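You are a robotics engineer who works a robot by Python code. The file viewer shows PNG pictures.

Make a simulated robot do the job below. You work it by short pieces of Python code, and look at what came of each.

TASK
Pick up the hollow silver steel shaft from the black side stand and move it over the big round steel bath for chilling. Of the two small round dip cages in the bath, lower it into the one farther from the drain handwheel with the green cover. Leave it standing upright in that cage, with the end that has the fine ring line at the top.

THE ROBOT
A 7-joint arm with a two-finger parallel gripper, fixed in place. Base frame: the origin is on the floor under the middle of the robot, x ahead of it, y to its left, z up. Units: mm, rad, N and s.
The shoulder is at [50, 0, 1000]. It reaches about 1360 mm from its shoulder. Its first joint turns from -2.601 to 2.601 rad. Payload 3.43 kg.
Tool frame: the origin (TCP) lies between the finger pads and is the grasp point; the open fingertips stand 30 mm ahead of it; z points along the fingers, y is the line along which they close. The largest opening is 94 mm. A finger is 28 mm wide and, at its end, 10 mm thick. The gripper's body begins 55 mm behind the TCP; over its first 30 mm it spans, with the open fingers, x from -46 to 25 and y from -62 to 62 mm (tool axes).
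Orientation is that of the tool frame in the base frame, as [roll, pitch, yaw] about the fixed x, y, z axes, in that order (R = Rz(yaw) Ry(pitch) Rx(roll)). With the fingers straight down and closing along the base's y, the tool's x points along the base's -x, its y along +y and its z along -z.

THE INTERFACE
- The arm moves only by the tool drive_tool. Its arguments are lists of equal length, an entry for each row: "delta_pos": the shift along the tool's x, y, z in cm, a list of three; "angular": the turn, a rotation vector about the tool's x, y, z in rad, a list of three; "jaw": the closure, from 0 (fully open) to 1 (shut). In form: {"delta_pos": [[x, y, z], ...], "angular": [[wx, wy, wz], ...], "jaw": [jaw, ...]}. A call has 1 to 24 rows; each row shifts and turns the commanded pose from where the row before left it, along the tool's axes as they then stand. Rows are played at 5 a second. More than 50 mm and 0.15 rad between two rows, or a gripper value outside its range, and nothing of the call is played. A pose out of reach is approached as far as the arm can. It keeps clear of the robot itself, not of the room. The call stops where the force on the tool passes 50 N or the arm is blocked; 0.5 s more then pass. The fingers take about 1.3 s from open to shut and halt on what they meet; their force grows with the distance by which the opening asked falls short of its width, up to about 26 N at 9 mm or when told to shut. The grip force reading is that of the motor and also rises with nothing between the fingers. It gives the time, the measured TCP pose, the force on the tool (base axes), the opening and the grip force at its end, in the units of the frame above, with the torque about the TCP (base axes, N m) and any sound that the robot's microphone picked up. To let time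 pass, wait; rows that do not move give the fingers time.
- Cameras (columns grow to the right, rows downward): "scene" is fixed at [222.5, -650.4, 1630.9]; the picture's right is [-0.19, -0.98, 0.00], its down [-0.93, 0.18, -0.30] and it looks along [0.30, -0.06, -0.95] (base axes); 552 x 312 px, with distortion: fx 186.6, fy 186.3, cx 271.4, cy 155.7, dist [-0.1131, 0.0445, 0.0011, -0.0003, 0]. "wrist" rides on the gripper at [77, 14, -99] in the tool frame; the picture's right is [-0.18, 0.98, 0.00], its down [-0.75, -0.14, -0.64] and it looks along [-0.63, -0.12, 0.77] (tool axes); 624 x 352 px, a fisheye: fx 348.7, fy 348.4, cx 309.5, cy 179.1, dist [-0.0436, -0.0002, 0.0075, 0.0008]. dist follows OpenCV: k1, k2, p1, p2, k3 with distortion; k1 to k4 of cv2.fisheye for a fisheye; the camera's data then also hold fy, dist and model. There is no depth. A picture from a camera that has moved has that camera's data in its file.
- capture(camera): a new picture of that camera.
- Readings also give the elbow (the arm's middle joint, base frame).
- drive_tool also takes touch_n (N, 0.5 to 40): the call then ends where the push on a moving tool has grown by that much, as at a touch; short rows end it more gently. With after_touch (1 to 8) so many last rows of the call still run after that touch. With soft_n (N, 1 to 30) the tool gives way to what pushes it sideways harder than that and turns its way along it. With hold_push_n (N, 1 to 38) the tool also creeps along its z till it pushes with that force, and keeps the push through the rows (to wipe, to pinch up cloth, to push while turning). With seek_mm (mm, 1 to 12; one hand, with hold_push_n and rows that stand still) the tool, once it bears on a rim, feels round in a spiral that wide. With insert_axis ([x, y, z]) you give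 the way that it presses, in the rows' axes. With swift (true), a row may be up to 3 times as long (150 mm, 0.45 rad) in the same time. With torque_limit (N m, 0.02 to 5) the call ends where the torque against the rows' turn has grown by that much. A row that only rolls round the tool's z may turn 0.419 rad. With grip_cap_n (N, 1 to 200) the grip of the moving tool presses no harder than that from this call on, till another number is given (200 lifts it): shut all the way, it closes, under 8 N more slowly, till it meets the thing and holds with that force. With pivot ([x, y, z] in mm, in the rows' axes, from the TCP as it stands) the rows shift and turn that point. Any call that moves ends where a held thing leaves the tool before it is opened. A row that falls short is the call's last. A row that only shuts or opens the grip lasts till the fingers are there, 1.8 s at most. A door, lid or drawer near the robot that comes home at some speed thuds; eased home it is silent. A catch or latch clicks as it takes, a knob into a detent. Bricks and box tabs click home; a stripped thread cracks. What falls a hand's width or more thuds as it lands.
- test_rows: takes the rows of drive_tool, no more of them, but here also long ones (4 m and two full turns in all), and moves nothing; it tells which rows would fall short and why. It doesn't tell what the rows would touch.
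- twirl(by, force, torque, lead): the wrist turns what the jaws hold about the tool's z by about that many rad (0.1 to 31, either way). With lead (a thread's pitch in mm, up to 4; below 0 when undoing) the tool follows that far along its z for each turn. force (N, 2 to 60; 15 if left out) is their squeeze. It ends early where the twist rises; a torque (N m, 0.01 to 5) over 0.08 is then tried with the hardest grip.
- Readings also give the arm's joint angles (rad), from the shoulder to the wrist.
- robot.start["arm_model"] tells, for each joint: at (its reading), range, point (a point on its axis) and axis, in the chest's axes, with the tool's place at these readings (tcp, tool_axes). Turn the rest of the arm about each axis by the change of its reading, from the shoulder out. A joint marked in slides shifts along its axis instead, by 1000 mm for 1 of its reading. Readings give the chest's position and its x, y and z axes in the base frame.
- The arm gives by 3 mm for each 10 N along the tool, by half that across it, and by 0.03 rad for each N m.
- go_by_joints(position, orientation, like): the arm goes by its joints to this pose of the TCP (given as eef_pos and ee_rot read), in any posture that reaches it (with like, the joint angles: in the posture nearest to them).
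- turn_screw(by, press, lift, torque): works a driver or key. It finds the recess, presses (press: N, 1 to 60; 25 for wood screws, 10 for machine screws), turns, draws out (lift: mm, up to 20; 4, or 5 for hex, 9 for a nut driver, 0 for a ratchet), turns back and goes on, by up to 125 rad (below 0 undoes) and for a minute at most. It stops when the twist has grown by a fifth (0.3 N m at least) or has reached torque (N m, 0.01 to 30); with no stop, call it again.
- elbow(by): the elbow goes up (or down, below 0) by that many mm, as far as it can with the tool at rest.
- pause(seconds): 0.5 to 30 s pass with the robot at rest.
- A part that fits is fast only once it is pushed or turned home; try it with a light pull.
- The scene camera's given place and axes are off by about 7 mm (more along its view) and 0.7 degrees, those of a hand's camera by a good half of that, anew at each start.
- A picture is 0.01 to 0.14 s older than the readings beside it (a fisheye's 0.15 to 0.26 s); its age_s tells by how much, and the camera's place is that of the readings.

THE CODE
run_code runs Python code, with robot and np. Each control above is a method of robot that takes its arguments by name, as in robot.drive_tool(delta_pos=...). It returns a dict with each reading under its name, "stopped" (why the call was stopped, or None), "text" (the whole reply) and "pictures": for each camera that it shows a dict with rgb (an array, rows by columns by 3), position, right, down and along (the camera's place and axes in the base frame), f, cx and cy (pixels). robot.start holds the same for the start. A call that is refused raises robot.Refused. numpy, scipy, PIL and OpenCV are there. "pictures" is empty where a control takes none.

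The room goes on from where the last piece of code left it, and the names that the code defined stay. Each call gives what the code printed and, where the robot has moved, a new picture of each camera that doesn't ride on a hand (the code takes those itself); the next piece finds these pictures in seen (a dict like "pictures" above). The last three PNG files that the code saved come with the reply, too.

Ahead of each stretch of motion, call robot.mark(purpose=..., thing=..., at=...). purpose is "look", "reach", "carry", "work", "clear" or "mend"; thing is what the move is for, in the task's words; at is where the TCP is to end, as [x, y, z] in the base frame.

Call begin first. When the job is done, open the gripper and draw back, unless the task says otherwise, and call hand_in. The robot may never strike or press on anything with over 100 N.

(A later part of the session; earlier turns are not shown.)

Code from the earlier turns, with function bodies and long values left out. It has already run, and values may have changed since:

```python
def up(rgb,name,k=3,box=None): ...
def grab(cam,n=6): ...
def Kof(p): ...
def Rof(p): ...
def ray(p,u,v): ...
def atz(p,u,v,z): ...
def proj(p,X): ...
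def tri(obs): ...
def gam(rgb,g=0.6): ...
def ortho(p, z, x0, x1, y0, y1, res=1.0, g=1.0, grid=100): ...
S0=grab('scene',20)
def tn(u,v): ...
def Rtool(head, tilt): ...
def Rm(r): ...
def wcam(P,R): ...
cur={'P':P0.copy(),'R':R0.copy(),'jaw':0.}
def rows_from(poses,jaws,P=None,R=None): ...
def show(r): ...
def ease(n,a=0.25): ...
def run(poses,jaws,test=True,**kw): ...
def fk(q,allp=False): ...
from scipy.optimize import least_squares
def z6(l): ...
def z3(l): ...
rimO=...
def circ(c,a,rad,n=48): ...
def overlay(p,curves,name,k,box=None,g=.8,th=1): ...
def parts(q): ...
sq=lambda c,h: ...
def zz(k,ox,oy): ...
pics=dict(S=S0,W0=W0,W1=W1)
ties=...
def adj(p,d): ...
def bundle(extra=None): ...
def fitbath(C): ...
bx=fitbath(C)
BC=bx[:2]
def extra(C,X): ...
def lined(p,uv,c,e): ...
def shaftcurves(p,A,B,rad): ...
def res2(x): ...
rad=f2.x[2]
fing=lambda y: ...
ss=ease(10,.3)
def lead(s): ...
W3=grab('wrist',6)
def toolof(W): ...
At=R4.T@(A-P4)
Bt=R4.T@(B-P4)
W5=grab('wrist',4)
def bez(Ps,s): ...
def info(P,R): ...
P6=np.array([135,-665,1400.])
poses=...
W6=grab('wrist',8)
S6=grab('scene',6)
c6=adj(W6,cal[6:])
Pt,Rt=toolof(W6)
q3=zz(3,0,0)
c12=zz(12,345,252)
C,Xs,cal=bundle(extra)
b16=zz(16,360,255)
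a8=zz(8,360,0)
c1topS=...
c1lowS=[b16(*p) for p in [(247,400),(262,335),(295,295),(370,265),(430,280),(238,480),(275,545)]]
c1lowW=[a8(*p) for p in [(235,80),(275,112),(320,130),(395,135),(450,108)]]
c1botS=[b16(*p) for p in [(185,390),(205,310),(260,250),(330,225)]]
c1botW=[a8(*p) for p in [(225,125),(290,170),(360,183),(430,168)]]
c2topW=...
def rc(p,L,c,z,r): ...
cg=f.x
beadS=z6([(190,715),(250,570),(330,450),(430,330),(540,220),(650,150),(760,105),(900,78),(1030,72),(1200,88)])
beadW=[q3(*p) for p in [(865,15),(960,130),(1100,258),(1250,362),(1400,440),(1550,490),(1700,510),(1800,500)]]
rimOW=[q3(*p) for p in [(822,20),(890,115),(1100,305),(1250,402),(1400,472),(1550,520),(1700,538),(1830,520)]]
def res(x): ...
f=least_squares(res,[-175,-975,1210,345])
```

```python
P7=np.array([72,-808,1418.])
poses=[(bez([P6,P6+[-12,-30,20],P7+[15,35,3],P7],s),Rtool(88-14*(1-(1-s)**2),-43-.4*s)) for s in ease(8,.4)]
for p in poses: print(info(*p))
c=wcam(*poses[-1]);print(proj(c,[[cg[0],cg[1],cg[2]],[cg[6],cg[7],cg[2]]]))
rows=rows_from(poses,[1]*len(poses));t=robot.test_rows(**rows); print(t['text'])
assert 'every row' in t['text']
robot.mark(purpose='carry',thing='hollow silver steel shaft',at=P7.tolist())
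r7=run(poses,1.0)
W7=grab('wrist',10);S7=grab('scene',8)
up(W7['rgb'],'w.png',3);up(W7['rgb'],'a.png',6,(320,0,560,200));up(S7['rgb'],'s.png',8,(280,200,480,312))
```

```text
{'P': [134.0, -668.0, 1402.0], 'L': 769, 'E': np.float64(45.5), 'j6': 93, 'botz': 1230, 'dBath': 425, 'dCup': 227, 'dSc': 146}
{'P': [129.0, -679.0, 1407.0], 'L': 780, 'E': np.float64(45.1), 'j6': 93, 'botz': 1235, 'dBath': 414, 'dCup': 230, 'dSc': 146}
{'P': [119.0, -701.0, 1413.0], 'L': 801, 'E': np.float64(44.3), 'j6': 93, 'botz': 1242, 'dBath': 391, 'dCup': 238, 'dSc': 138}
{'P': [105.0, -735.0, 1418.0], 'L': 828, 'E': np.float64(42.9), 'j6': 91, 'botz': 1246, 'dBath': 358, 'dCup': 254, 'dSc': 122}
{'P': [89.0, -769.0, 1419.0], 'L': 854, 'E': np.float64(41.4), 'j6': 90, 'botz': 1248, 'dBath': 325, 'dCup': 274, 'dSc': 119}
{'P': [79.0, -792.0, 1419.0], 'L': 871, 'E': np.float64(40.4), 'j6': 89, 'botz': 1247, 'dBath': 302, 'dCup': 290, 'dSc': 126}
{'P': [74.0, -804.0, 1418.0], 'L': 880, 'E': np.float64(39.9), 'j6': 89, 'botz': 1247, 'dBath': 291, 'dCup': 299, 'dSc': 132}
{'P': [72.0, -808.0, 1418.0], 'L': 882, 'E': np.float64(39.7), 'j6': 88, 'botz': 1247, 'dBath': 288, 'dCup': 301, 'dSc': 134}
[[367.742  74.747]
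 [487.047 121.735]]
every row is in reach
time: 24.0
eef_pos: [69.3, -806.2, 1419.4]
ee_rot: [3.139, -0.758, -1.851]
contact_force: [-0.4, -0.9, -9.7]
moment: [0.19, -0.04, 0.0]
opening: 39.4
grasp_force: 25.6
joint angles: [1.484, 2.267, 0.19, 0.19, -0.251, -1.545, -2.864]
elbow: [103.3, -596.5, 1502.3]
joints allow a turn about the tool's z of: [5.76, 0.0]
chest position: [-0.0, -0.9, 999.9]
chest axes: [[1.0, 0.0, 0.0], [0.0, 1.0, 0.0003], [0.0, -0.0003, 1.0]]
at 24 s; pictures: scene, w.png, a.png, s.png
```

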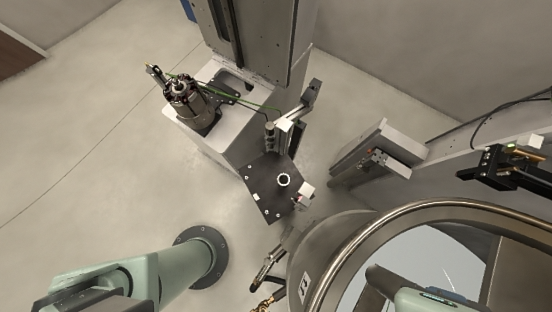

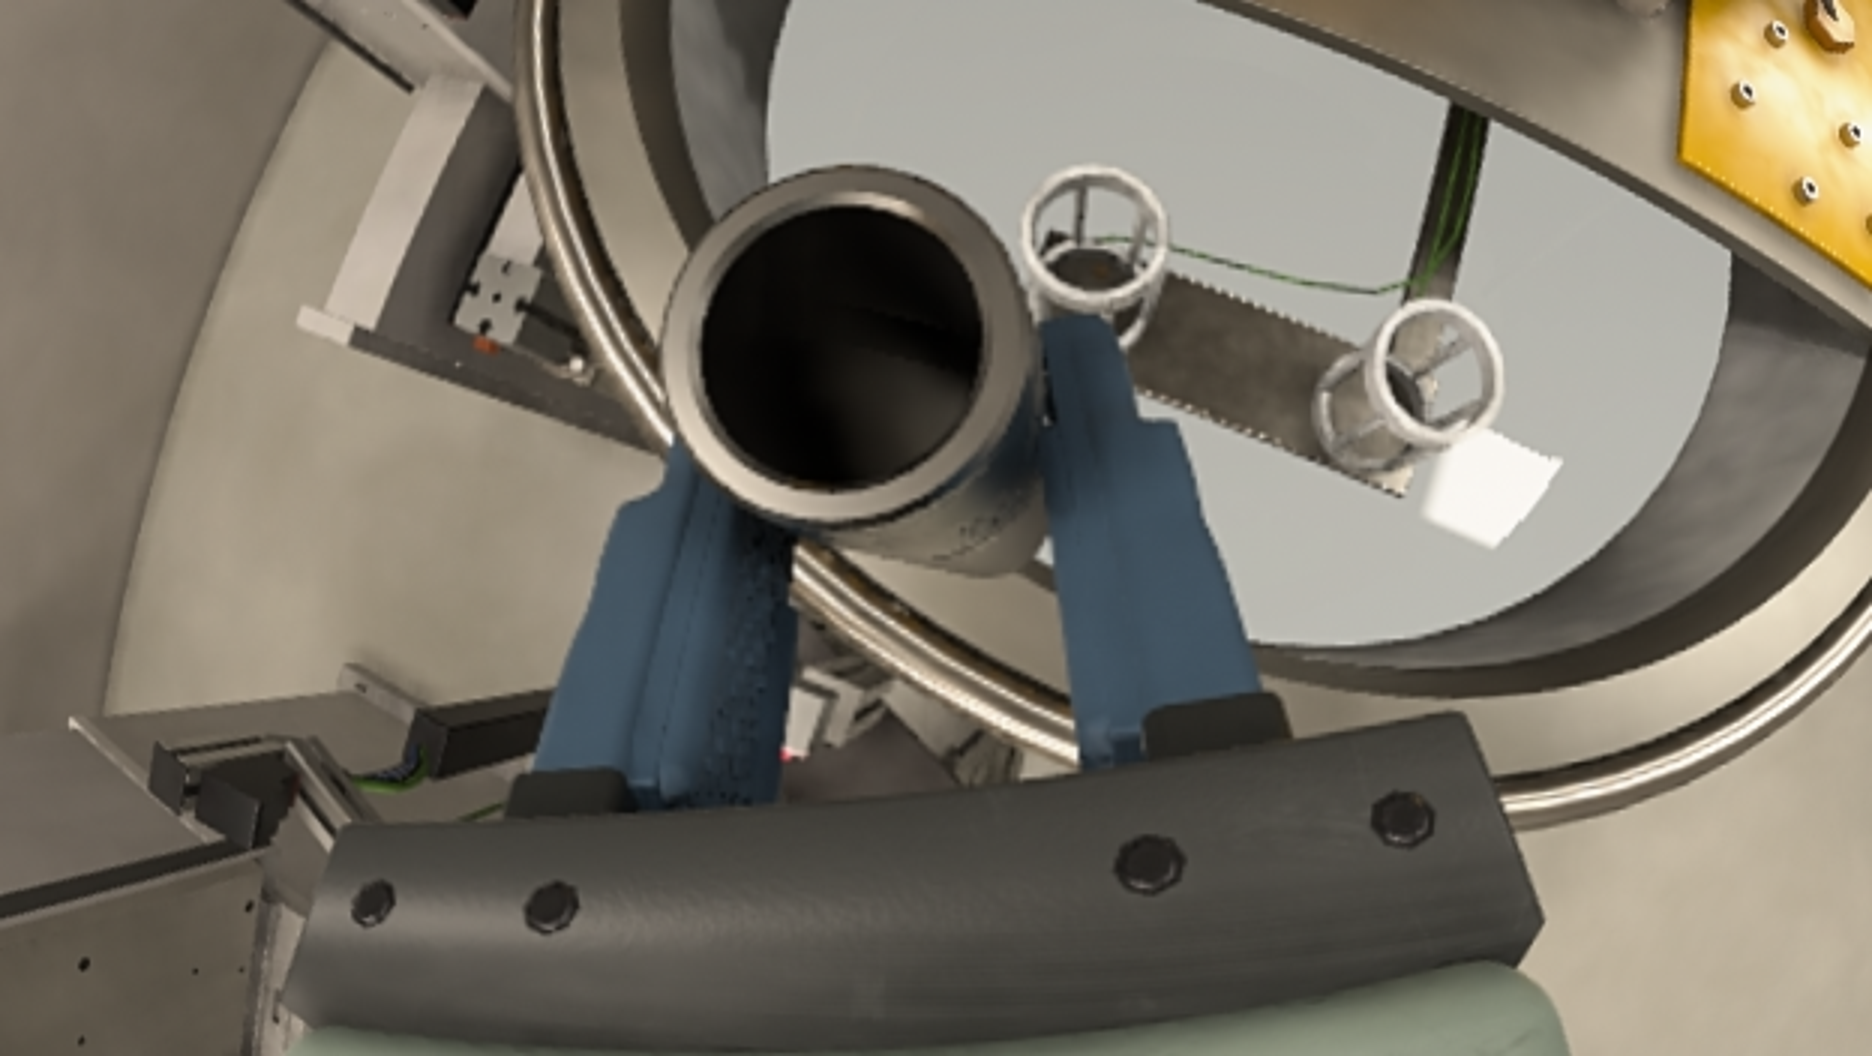

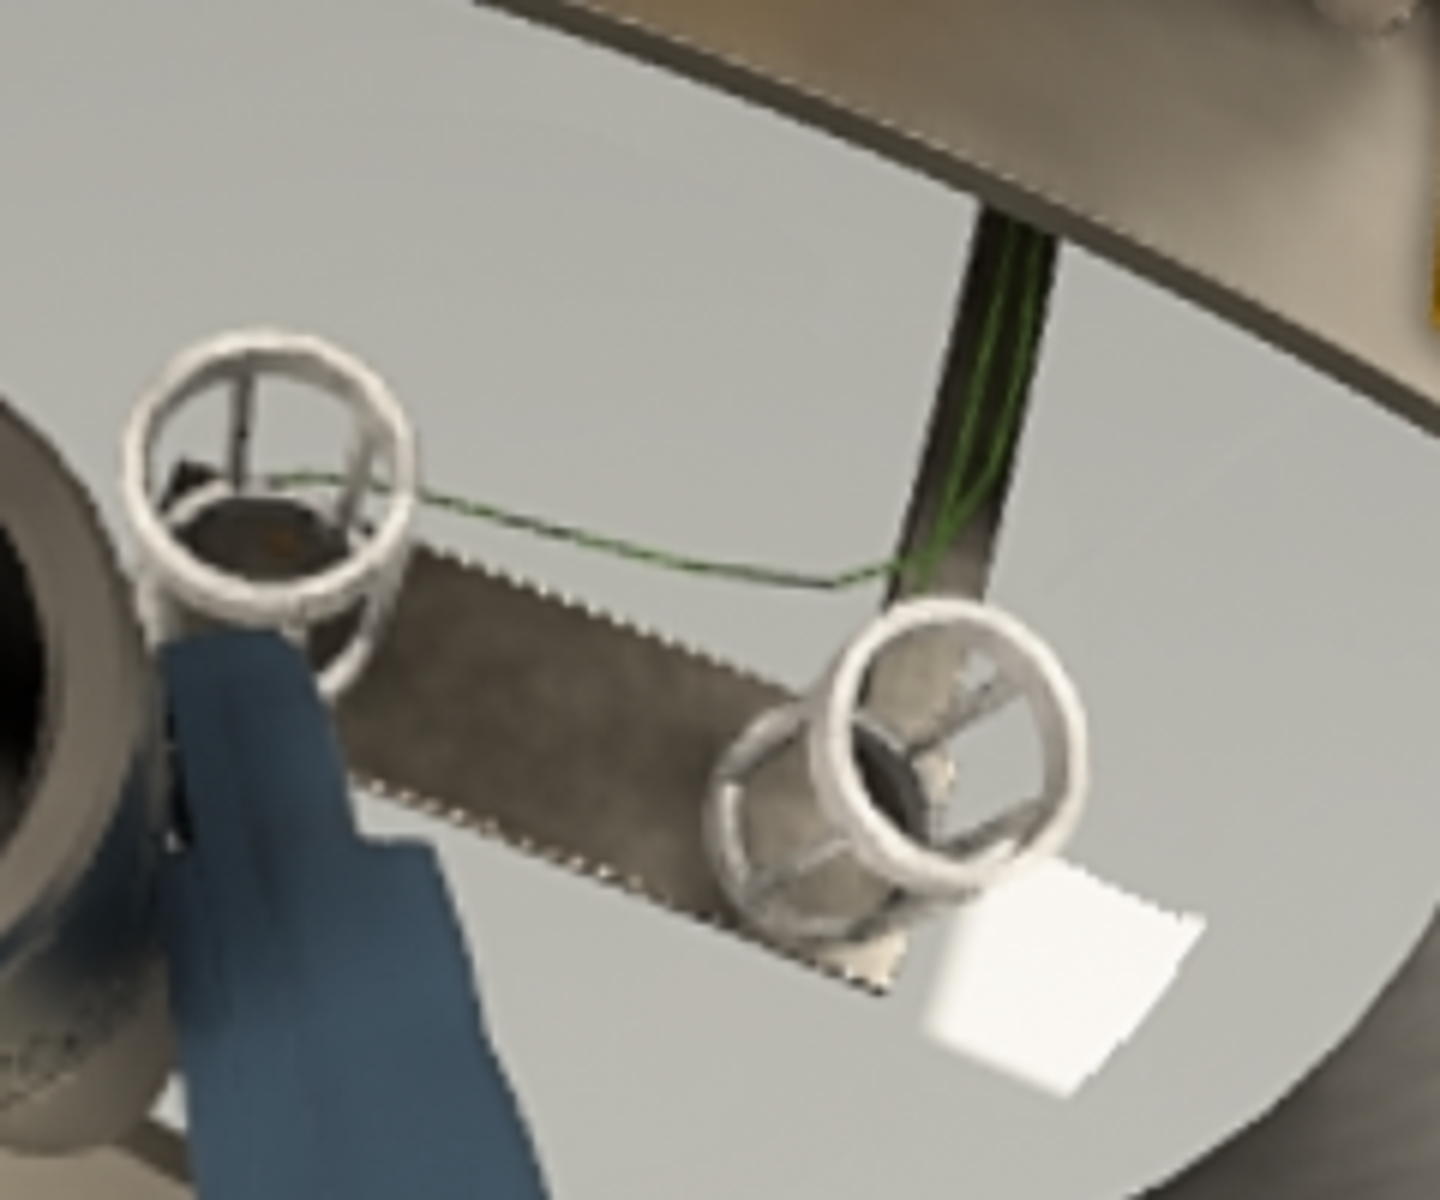

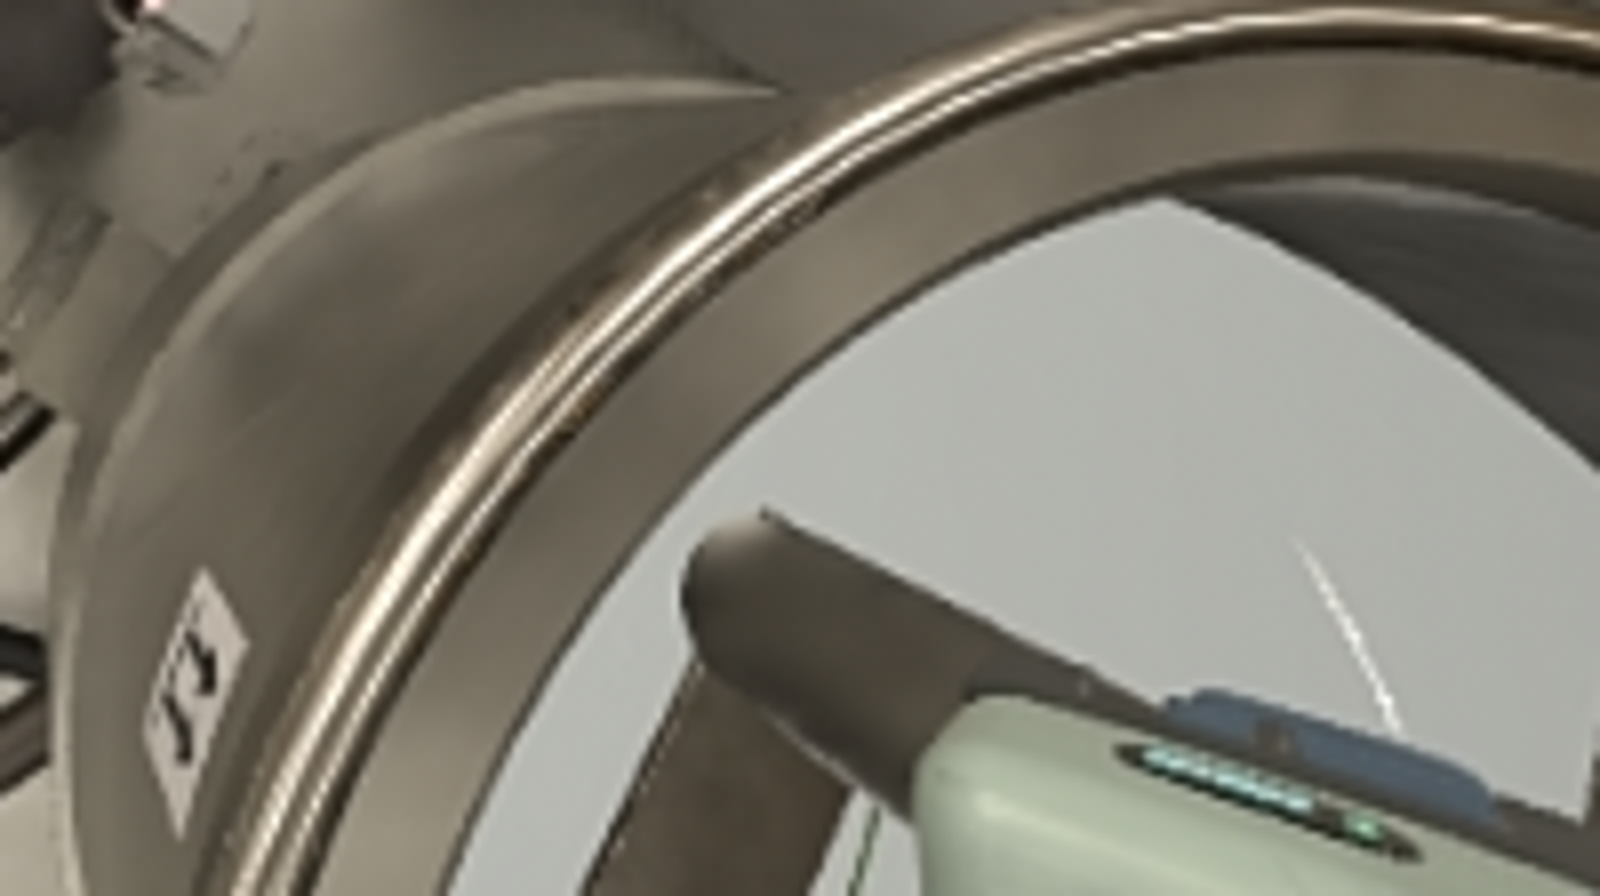

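```python
from scipy.ndimage import map_coordinates
g6=zz(6,320,0)
c1topW7=[g6(*p) for p in [(135,460),(160,395),(205,356),(265,340),(335,358),(385,405),(405,470),(390,535),(335,583),(265,597),(195,572),(148,520)]]
c2topW7=[g6(*p) for p in [(840,715),(858,650),(890,618),(940,607),(1005,632),(1055,685),(1078,755),(1058,828),(1015,866),(965,877),(905,850),(855,785)]]
calA=np.array([2.998,0.589,-6.344,0.005,-0.001,0.005]);calB=cal[6:].copy()
for nm,cl in [('0',np.zeros(6)),('A',calA),('B',calB)]:
    w6,w7=adj(W6,cl),adj(W7,cl)
    def res(x): return rc(w7,c1topW7,x[:2],x[2],x[3])+rc(w7,c2topW7,x[4:6],x[2],x[3])+rc(w6,c2topW,x[4:6],x[2],x[3])
    f=least_squares(res,[-10,-910,1190,25,-104,-804]);print(nm,f.x,np.abs(f.fun).max().round(2),tri([(w6,*a8(1040,703)),(w7,*g6(886,997))]))
up(gam(W7['rgb'],.7),'a.png',8,(205,45,375,205))
```

```text
0 [  -5.718 -904.003 1175.755   25.385 -104.255 -805.376] 1.13 (array([-103.801, -762.99 , 1070.895]), [array([0.8, 0.2]), array([-0.8, -0. ])])
A [  -9.274 -902.301 1184.183   25.253 -106.886 -803.51 ] 1.09 (array([-106.401, -761.847, 1079.334]), [array([0.6, 0.1]), array([-0.6, -0. ])])
B [ -10.265 -902.76  1190.473   25.143 -107.686 -806.185] 1.5 (array([-108.419, -764.55 , 1086.945]), [array([1.2, 0.3]), array([-1.3,  0. ])])
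at 24 s; pictures: a.png
```

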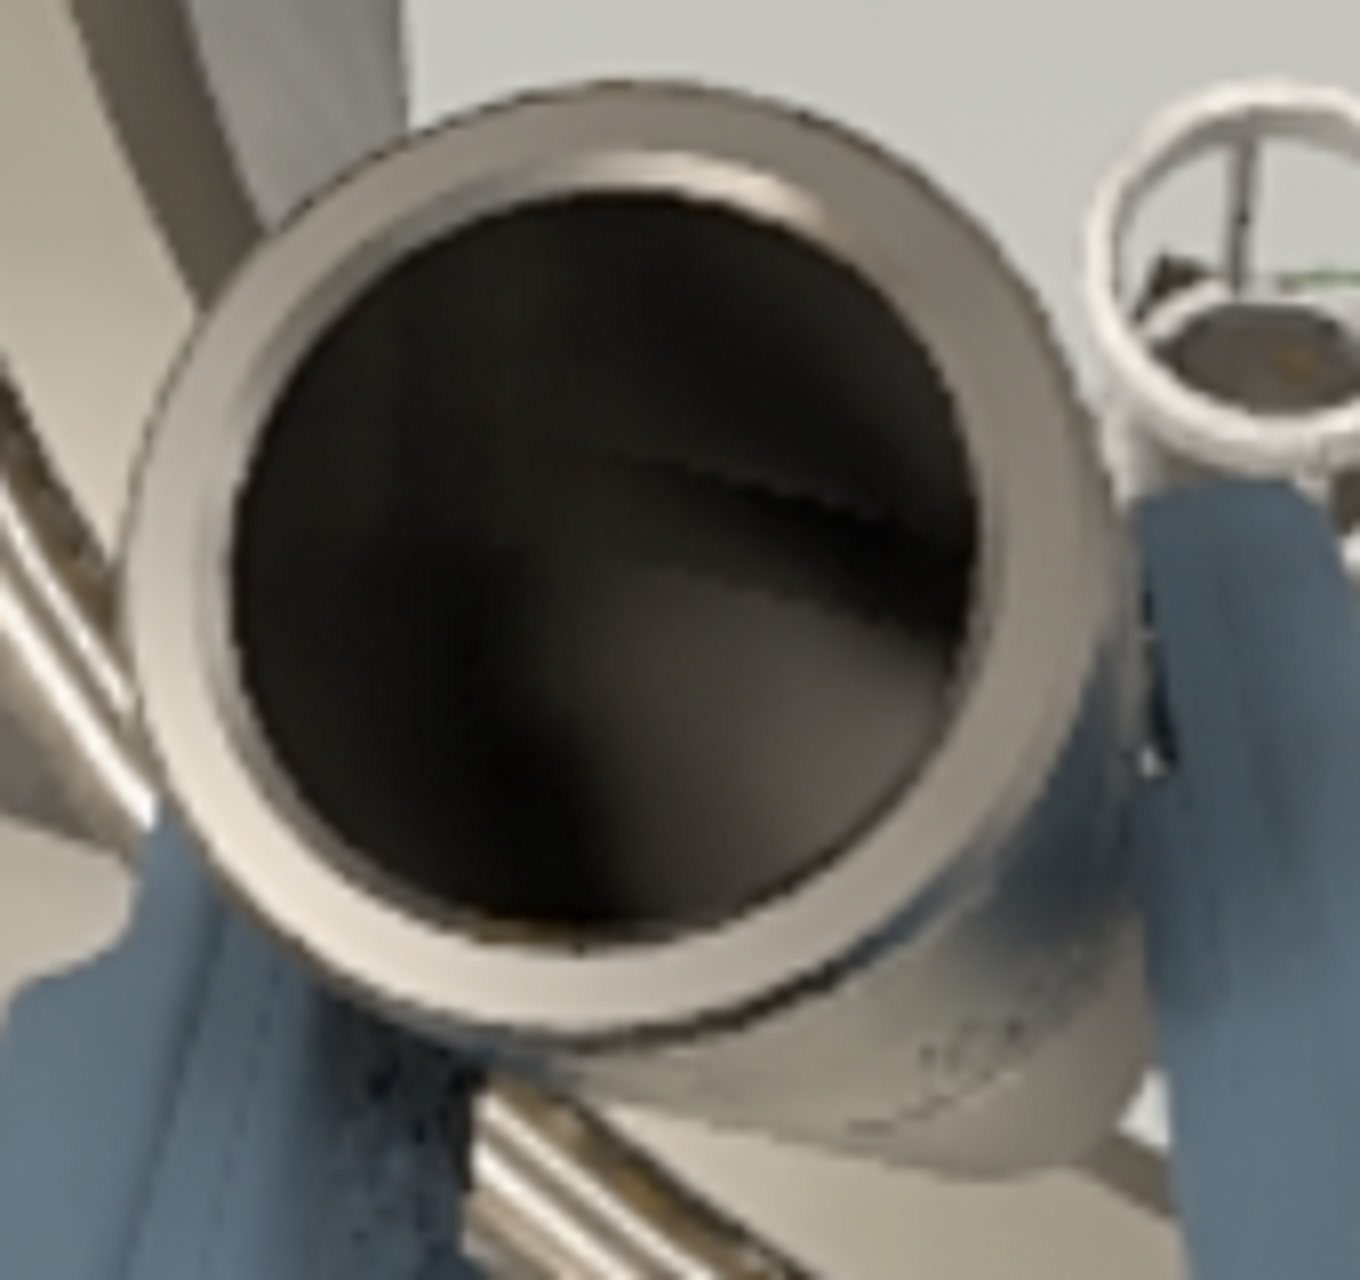

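```python
h8=zz(8,205,45)
botarc=[h8(*p) for p in [(965,1176),(1010,1180),(1060,1168),(1100,1140),(1130,1100),(1146,1070)]]
side=[h8(*p) for p in [(780,1140),(900,1165)]]
toparc=[h8(*p) for p in [(120,580),(160,390),(270,230),(410,128),(640,78),(850,122),(1000,255),(1090,420),(190,880),(135,740)]]
w7=adj(W7,calA);Pt7,Rt7=toolof(W7)
def res(x): return rc(w7,c1topW7,x[:2],x[2],x[3])+rc(w7,c2topW7,x[4:6],x[2],x[3])+rc(adj(W6,calA),c2topW,x[4:6],x[2],x[3])
cg=least_squares(res,[-10,-910,1190,25,-104,-804]).x
def rcn(p,L,c,n,r):
    o=[]
    for uv in L:
        d=ray(p,*uv);X=p['position']+d*((c-p['position'])@n)/(d@n);o.append(np.linalg.norm(X-c)-r)
    return o
Aw=Pt7+Rt7@At;Bw=Pt7+Rt7@Bt
def res(x):
    a=np.r_[x[:2],Aw[2]];b=np.r_[x[2:4],Bw[2]];n=(a-b)/np.linalg.norm(a-b)
    return rcn(w7,botarc,a,n,rad)+rcn(w7,toparc,b,n,x[4])+[lined(w7,uv,a,n)-rad for uv in side]
f=least_squares(res,[*Aw[:2],*Bw[:2],19]);print(Aw,Bw,f.x,f.fun.round(1))
Aw=np.r_[f.x[:2],Aw[2]];Bw=np.r_[f.x[2:4],Bw[2]]
At2=Rt7.T@(Aw-Pt7);Bt2=Rt7.T@(Bw-Pt7);print(At2,Bt2,'lean deg',np.degrees((Bw-Aw)[:2]/204))
P8=P7+np.r_[cg[:2],cg[2]+18]-Aw;print(P8)
R8=Rtool(74,-43.4)
for dz in (0,-120):
    w=P8+[0,0,dz]-200*R8[:,2];print(info(P8+[0,0,dz],R8),w,'arm z at rim',1000+(w[2]-1000)*675/-w[1])
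print(robot.test_rows(**rows_from([(P8,R8),(P8+[0,0,-125],R8)],[1,1]))['text'])
```

```text
[  68.154 -813.885 1246.424] [  67.357 -819.81  1450.526] [  68.642 -820.068   67.887 -819.484   19.035] [-0.4  0.2  0.5  0.3 -0.2 -0.3 -0.4 -0.1  0.   0.2  0.1  0.2 -0.3 -0.1
  0.4 -0.1  0.  -0.2]
[-107.087   -1.589  134.674] [ 32.943  -0.455 -13.801] lean deg [-0.212  0.164]
[  -5.917 -890.233 1373.759]
{'P': [-6.0, -890.0, 1374.0], 'L': 919, 'E': np.float64(34.4), 'j6': 82, 'botz': 1202, 'dBath': 180, 'dCup': 405, 'dSc': 246} [  31.961 -758.139 1519.074] arm z at rim 1462.150944867456
{'P': [-6.0, -890.0, 1254.0], 'L': 857, 'E': np.float64(27.8), 'j6': 76, 'botz': 1082, 'dBath': 180, 'dCup': 405, 'dSc': 319} [  31.961 -758.139 1399.074] arm z at rim 1355.3103792412921
every row is in reach
at 24 s; pictures: scene
```

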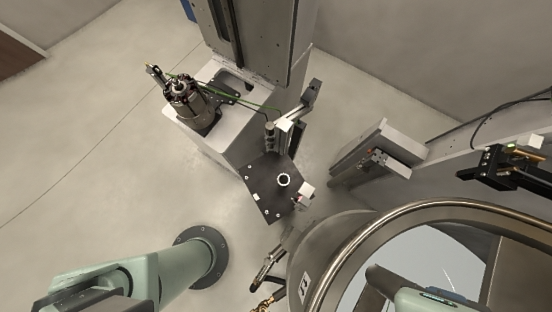

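```python
poses=[(bez([P7,np.r_[P8[:2],P7[2]-8],P8],s),R8) for s in ease(8,.4)]
robot.mark(purpose='carry',thing='hollow silver steel shaft',at=(P8+[0,0,-115]).tolist())
r8=run(poses,1.0)
W8=grab('wrist',10);S8=grab('scene',8)
w8=adj(W8,calA);Pt8,Rt8=toolof(W8);A8=Pt8+Rt8@At2;B8=Pt8+Rt8@Bt2;print(A8,B8,cg)
Z=[0,0,1]
overlay(w8,[circ(A8,Z,rad),circ(cg[:3],Z,cg[3]),circ([*cg[4:6],cg[2]],Z,cg[3])],'w.png',6,(260,120,540,280),1)
up(W8['rgb'],'a.png',14,(285,150,385,230));up(S8['rgb'],'s.png',10,(350,240,480,312))
```

```text
time: 25.9
eef_pos: [-6.2, -887.9, 1374.5]
ee_rot: [3.139, -0.758, -1.849]
contact_force: [-0.6, -0.3, -9.9]
moment: [0.18, -0.1, 0.01]
opening: 39.4
grasp_force: 26.2
joint angles: [1.595, 2.173, 0.209, 0.209, -0.178, -1.435, -2.93]
elbow: [37.9, -676.5, 1463.6]
joints allow a turn about the tool's z of: [5.934, 0.0]
chest position: [-0.0, -0.9, 999.9]
chest axes: [[1.0, 0.0, 0.0], [0.0, 1.0, 0.0003], [0.0, -0.0003, 1.0]]
[  -8.233 -902.058 1203.176] [  -9.208 -901.41  1407.245] [  -9.274 -902.301 1184.183   25.253 -106.886 -803.51 ]
at 26 s; pictures: scene, w.png, a.png, s.png
```

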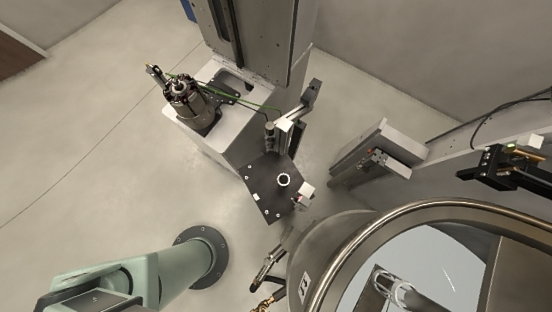

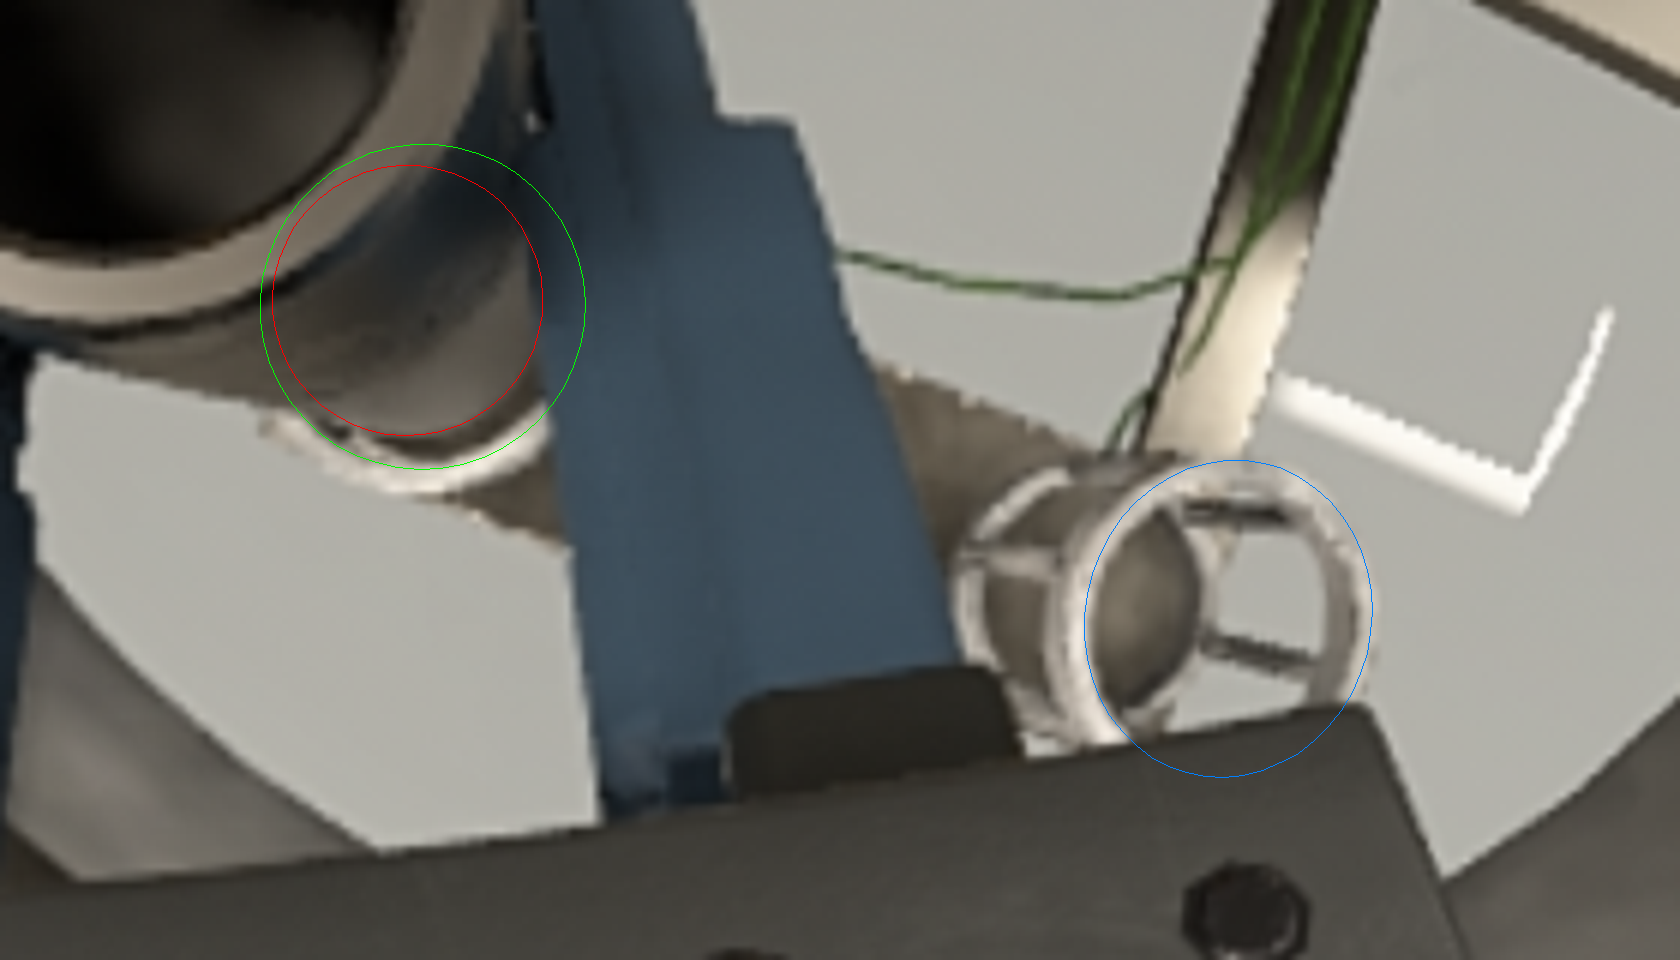

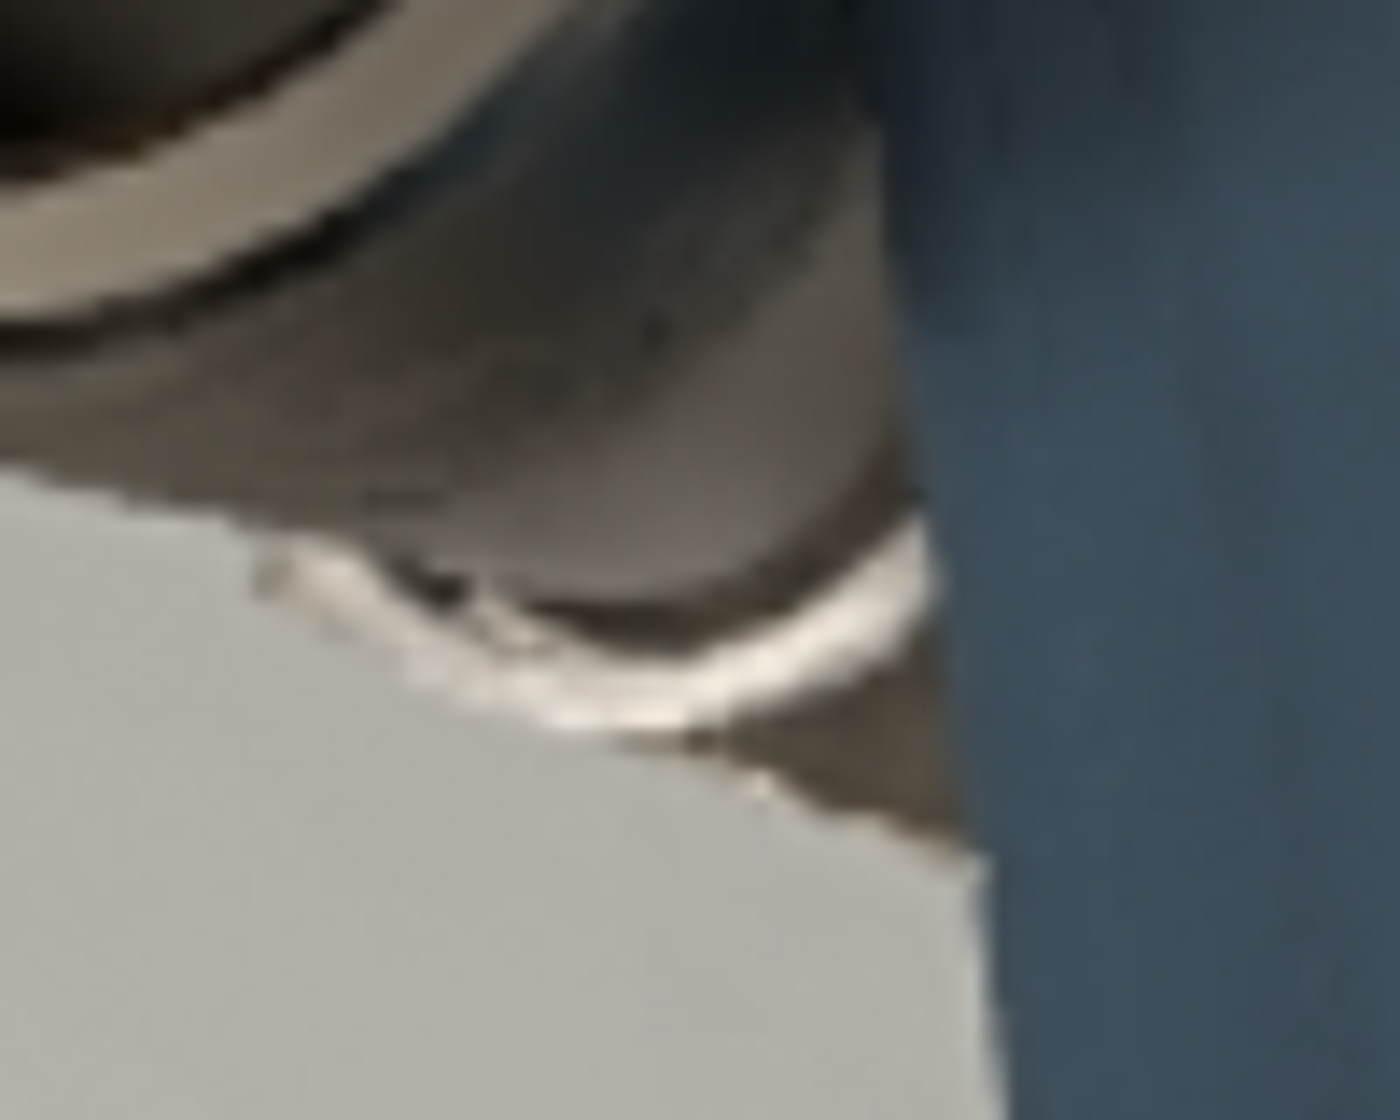

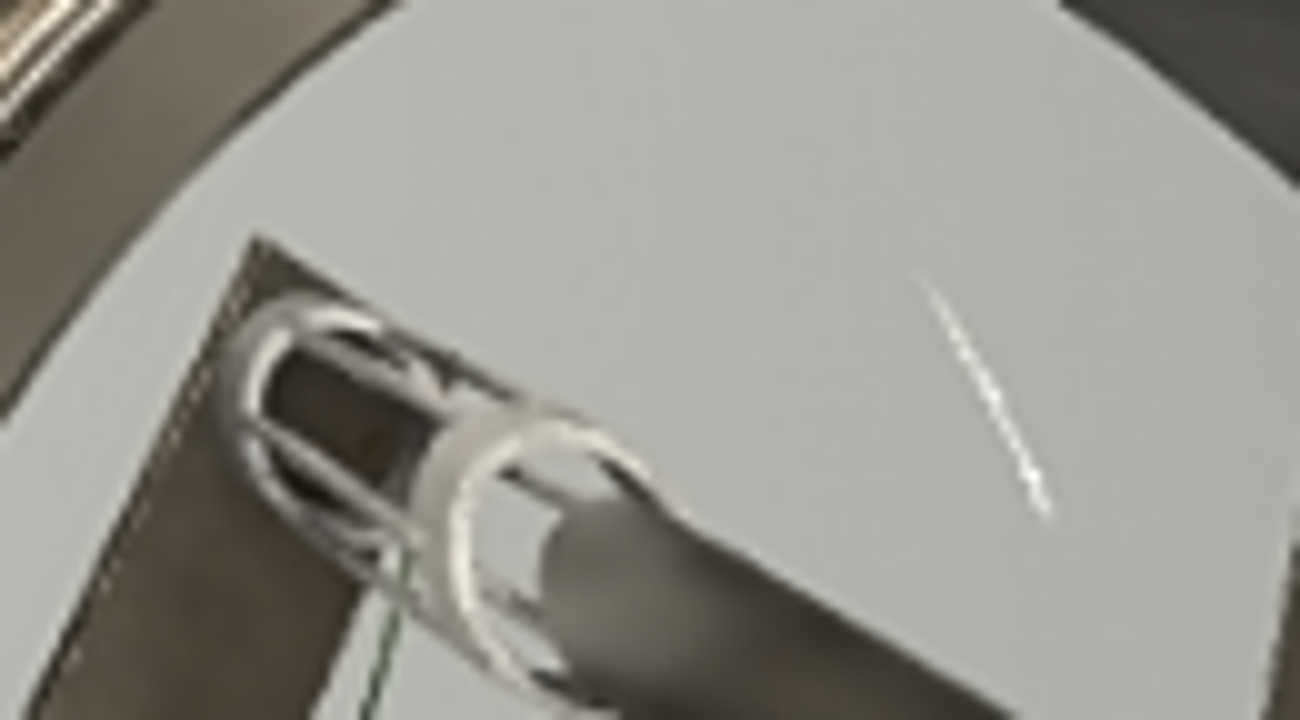

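```python
k14=zz(14,285,150);m6=zz(6,260,120);s10=zz(10,350,240)
c1topW8=[k14(*p) for p in [(335,565),(420,637),(520,682),(620,697),(720,682),(800,650),(870,598),(915,555)]]
c2topW8=[m6(*p) for p in [(1075,640),(1085,570),(1125,510),(1180,478),(1240,472),(1305,497),(1350,555),(1365,630),(1355,690),(1095,715)]]
for nm,cl in [('A',calA),('B',calB),('0',np.zeros(6))]:
    a6_,a7,a8_=adj(W6,cl),adj(W7,cl),adj(W8,cl)
    def res(x): return rc(a7,c1topW7,x[:2],x[2],x[3])+rc(a7,c2topW7,x[4:6],x[2],x[3])+rc(a8_,c2topW8,x[4:6],x[2],x[3])+rc(a8_,c1topW8,x[:2],x[2],x[3])
    f=least_squares(res,cg);c_=f.x
    g=least_squares(lambda x:rc(a8_,c1topW8,x,c_[2],c_[3]),cg[:2]).x
    h=least_squares(lambda x:rc(a8_,botarc,x,A8[2],rad),A8[:2]).x
    print(nm,c_,np.abs(f.fun).max().round(1),'cage in W8',g,'shaft',h,'diff',g-h,c_[:2]-h)
sb=[s10(*p) for p in [(600,499),(565,513),(542,550),(540,600),(560,650),(640,503)]]
for zc in (1178,1184):
    g=least_squares(lambda x:rc(C['S'],c1topS,x[:2],zc,x[2]),[*cg[:2],25]).x
    h=least_squares(lambda x:rc(C['S'],sb,x,A8[2],rad),A8[:2]).x;print(zc,g,h,g[:2]-h)
```

```text
A [  -8.242 -900.781 1189.541   24.848 -103.892 -803.528] 1.4 cage in W8 [  -8.064 -900.993] shaft [  -8.14  -902.025] diff [0.076 1.032] [-0.102  1.244]
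B [  -9.731 -901.832 1193.894   24.802 -106.35  -805.798] 1.1 cage in W8 [ -10.017 -901.935] shaft [  -9.766 -903.152] diff [-0.251  1.217] [0.035 1.32 ]
0 [  -4.465 -901.847 1182.95    24.875 -101.033 -805.002] 1.1 cage in W8 [  -4.593 -901.911] shaft [  -4.872 -902.781] diff [0.279 0.87 ] [0.407 0.934]
1178 [ -14.154 -911.23    26.055] [  -9.733 -906.047] [-4.421 -5.183]
1184 [ -11.144 -907.862   25.717] [  -9.733 -906.047] [-1.411 -1.815]
at 26 s; pictures: none, as the robot has not moved
```

```python
dz=np.cumsum([4,4,3,3,3,3,4,25,25,26]+[1.8]*14)
poses=[(P8+[0,1.1,-d],R8) for d in dz]
r9=run(poses,1.0,touch_n=4)
W9=grab('wrist',6);S9=grab('scene',8)
Pt9,Rt9=toolof(W9);print(Pt9+Rt9@At2)
up(W9['rgb'],'w.png',3);up(S9['rgb'],'s.png',8,(340,220,520,312))
```

```text
time: 32.7
eef_pos: [-7.4, -886.5, 1261.6]
ee_rot: [3.14, -0.761, -1.849]
contact_force: [0.9, 0.5, -6.2]
moment: [0.28, -0.09, 0.04]
opening: 39.4
grasp_force: 26.2
joint angles: [1.595, 2.065, 0.178, 0.178, -0.182, -1.326, -2.911]
elbow: [36.0, -667.8, 1359.1]
joints allow a turn about the tool's z of: [5.934, 0.0]
chest position: [-0.0, -0.8, 999.9]
chest axes: [[1.0, 0.0, 0.0], [0.0, 1.0, 0.0002], [0.0, -0.0002, 1.0]]
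stopped in row 19: the force on the tool changed by as much as was asked; the commanded pose now lies on the row's line, as far along as the tool got
[  -8.234 -900.749 1089.549]
at 33 s; pictures: scene, w.png, s.png
```

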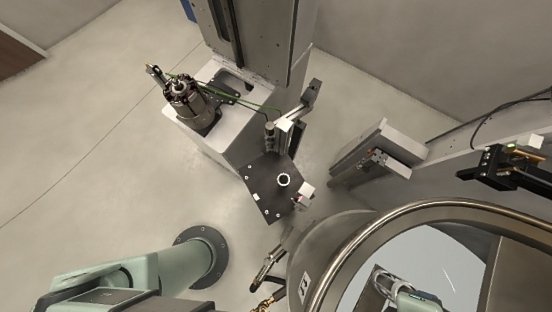

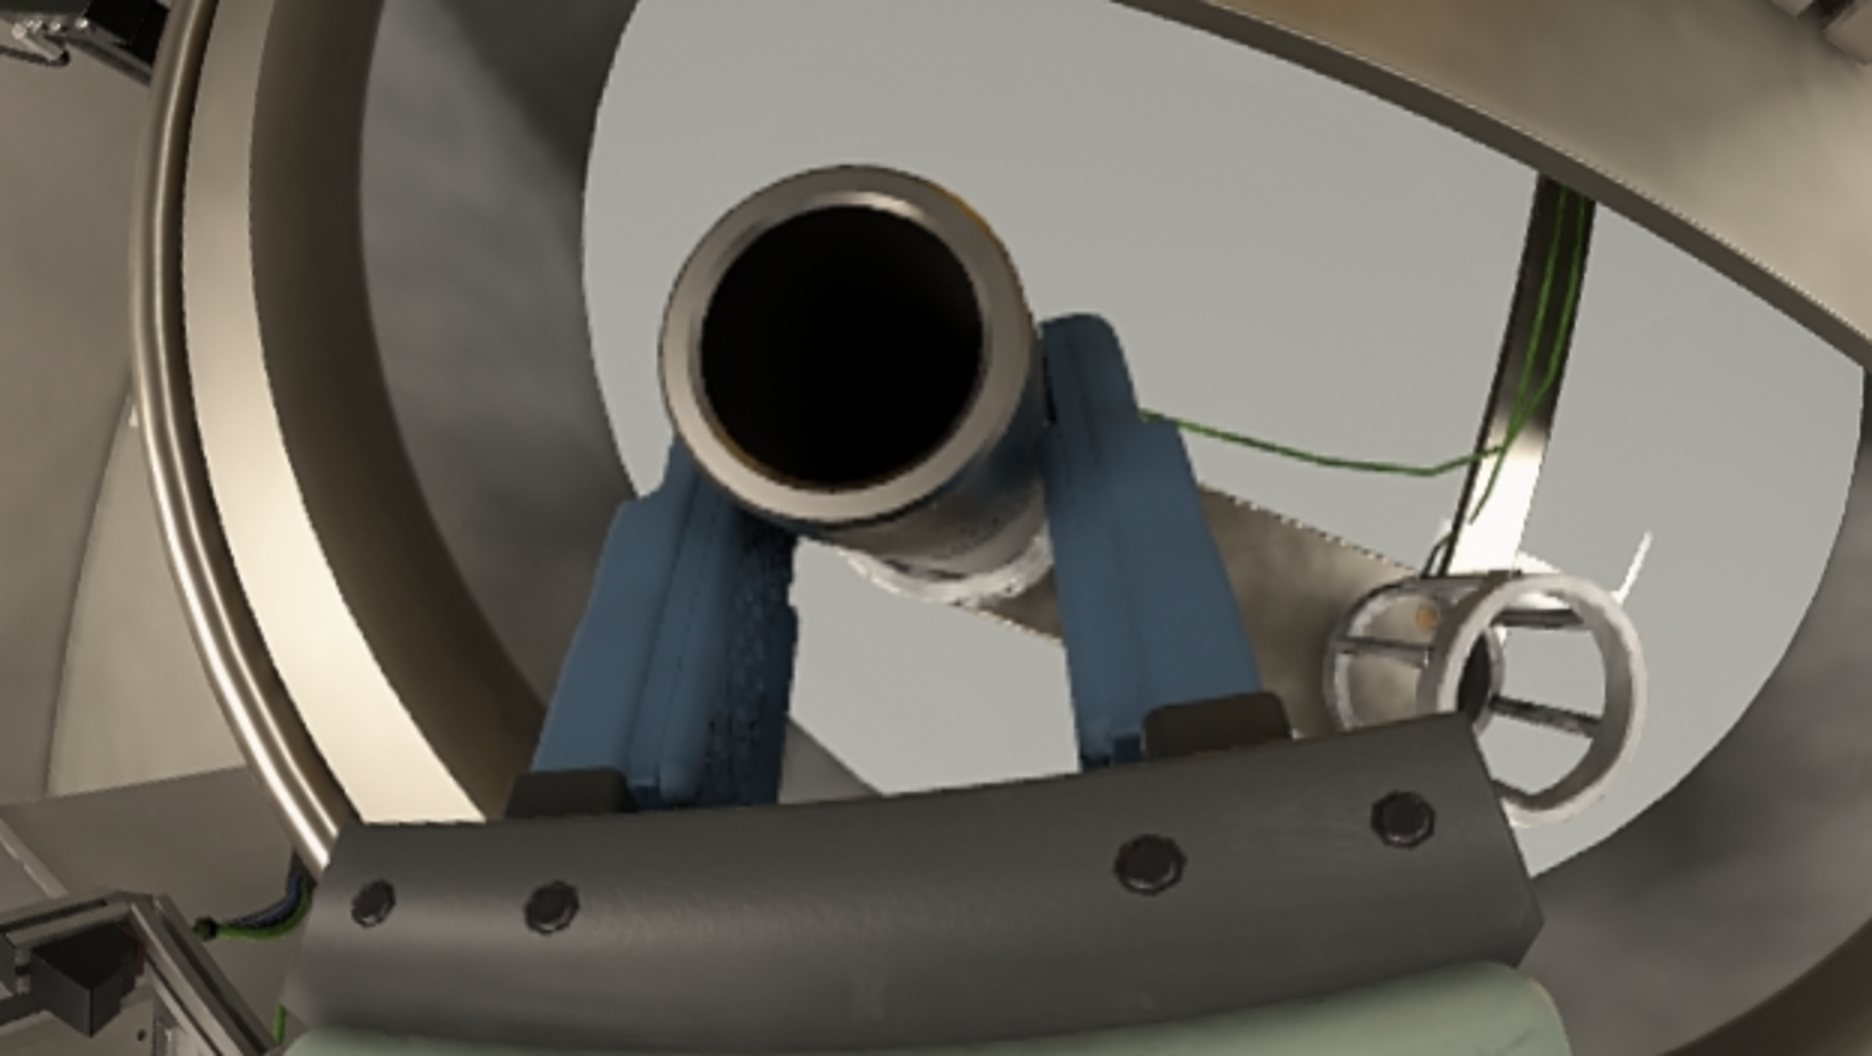

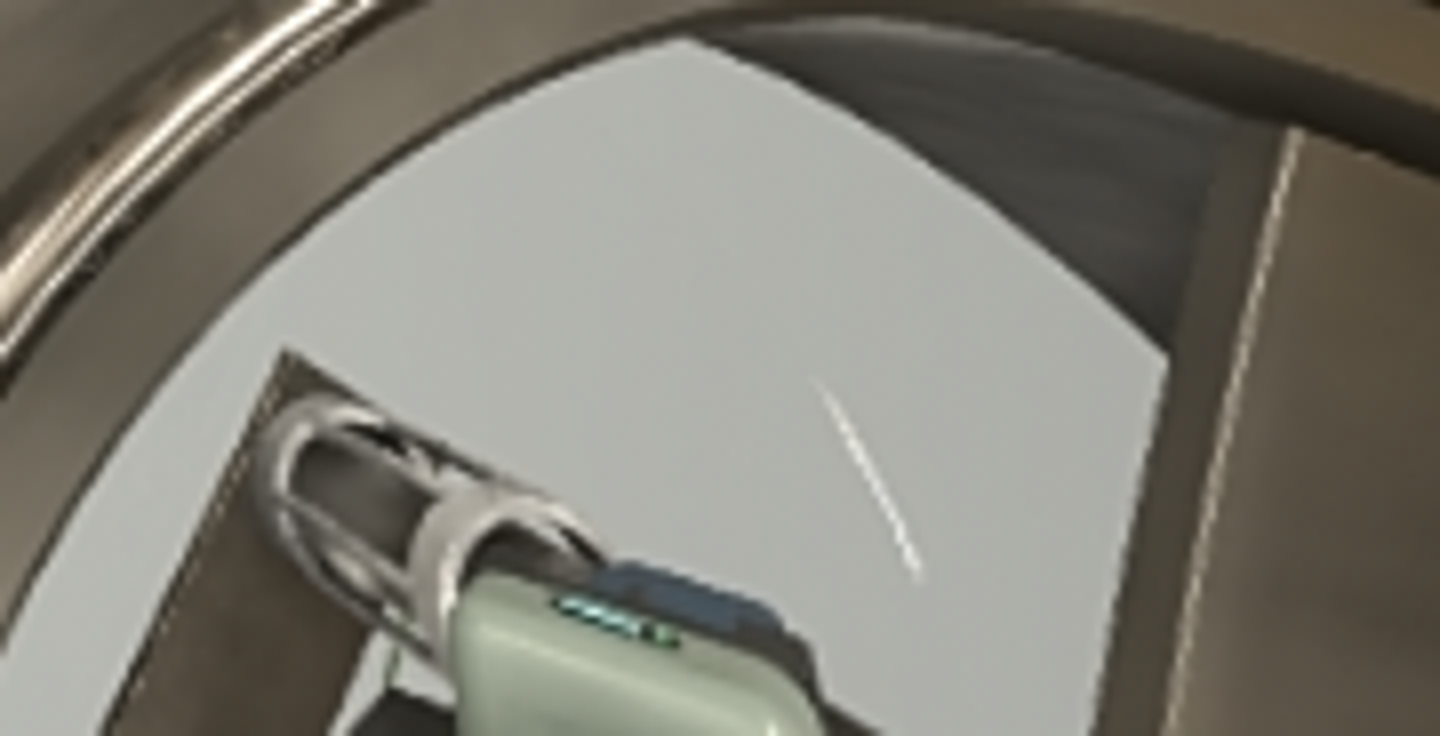

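```python
Pn,Rn=cur['P'].copy(),cur['R'].copy()
Pd=Pn+[0,0,-1.2]
r=run([(Pd,Rn)],1.0)
assert r['contact_force'][2]>-5
Pe=Pd-Rn[:,2]*150
robot.mark(purpose='clear',thing='hollow silver steel shaft',at=Pe.tolist())
r=run([(Pd,Rn)],0.25)
assert r['opening']>60
ss=ease(8,.4)
r=run([(Pd+(Pe-Pd)*s,Rn) for s in ss],0.0)
W10=grab('wrist',6);S10=grab('scene',8)
up(W10['rgb'],'w.png',3)
Af=np.array([-8.2,-900.8,1089.5]);Bf=Af+[0,0,204]
overlay(adj(S10,cal[:6]),shaftcurves(C['S'],Af,Bf,rad),'s.png',8,(340,220,520,312),1)
w=adj(W10,calA);overlay(w,shaftcurves(w,Af,Bf,rad),'a.png',6,(200,0,460,160),1)
```

```text
time: 33.0
eef_pos: [-7.4, -886.8, 1261.7]
ee_rot: [3.141, -0.758, -1.849]
contact_force: [0.1, 0.1, -7.1]
moment: [0.21, -0.06, 0.01]
opening: 39.4
grasp_force: 25.6
joint angles: [1.595, 2.065, 0.178, 0.178, -0.18, -1.328, -2.911]
elbow: [32.7, -665.1, 1359.4]
joints allow a turn about the tool's z of: [5.934, 0.0]
chest position: [-0.0, -0.8, 999.9]
chest axes: [[1.0, 0.0, 0.0], [0.0, 1.0, 0.0002], [0.0, -0.0002, 1.0]]
Traceback (most recent call last):
  File "code30", line 5, in <module>
    assert r['contact_force'][2]>-5
           ^^^^^^^^^^^^^^^^^^^^^^^^
AssertionError
at 33 s; pictures: scene
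```

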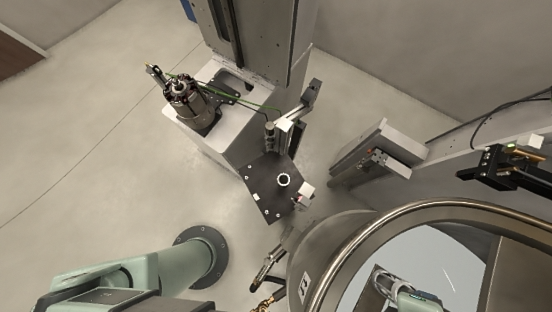

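```python
Pn,Rn=cur['P'].copy(),cur['R'].copy()
r=run([(Pn+[0,0,-d],Rn) for d in (0.8,1.6,2.4)],1.0,touch_n=8)
```

```text
time: 34.4
eef_pos: [-7.2, -886.1, 1261.6]
ee_rot: [3.14, -0.759, -1.85]
contact_force: [-0.5, -0.1, -5.9]
moment: [0.12, -0.06, -0.04]
opening: 39.4
grasp_force: 26.4
joint angles: [1.595, 2.065, 0.178, 0.178, -0.182, -1.326, -2.911]
elbow: [32.4, -664.6, 1359.9]
joints allow a turn about the tool's z of: [5.934, 0.0]
chest position: [-0.0, -0.8, 999.9]
chest axes: [[1.0, 0.0, 0.0], [0.0, 1.0, 0.0002], [0.0, -0.0002, 1.0]]
stopped in row 3: the force on the tool changed by as much as was asked; the commanded pose now lies on the row's line, as far along as the tool got
at 34 s; pictures: scene
```

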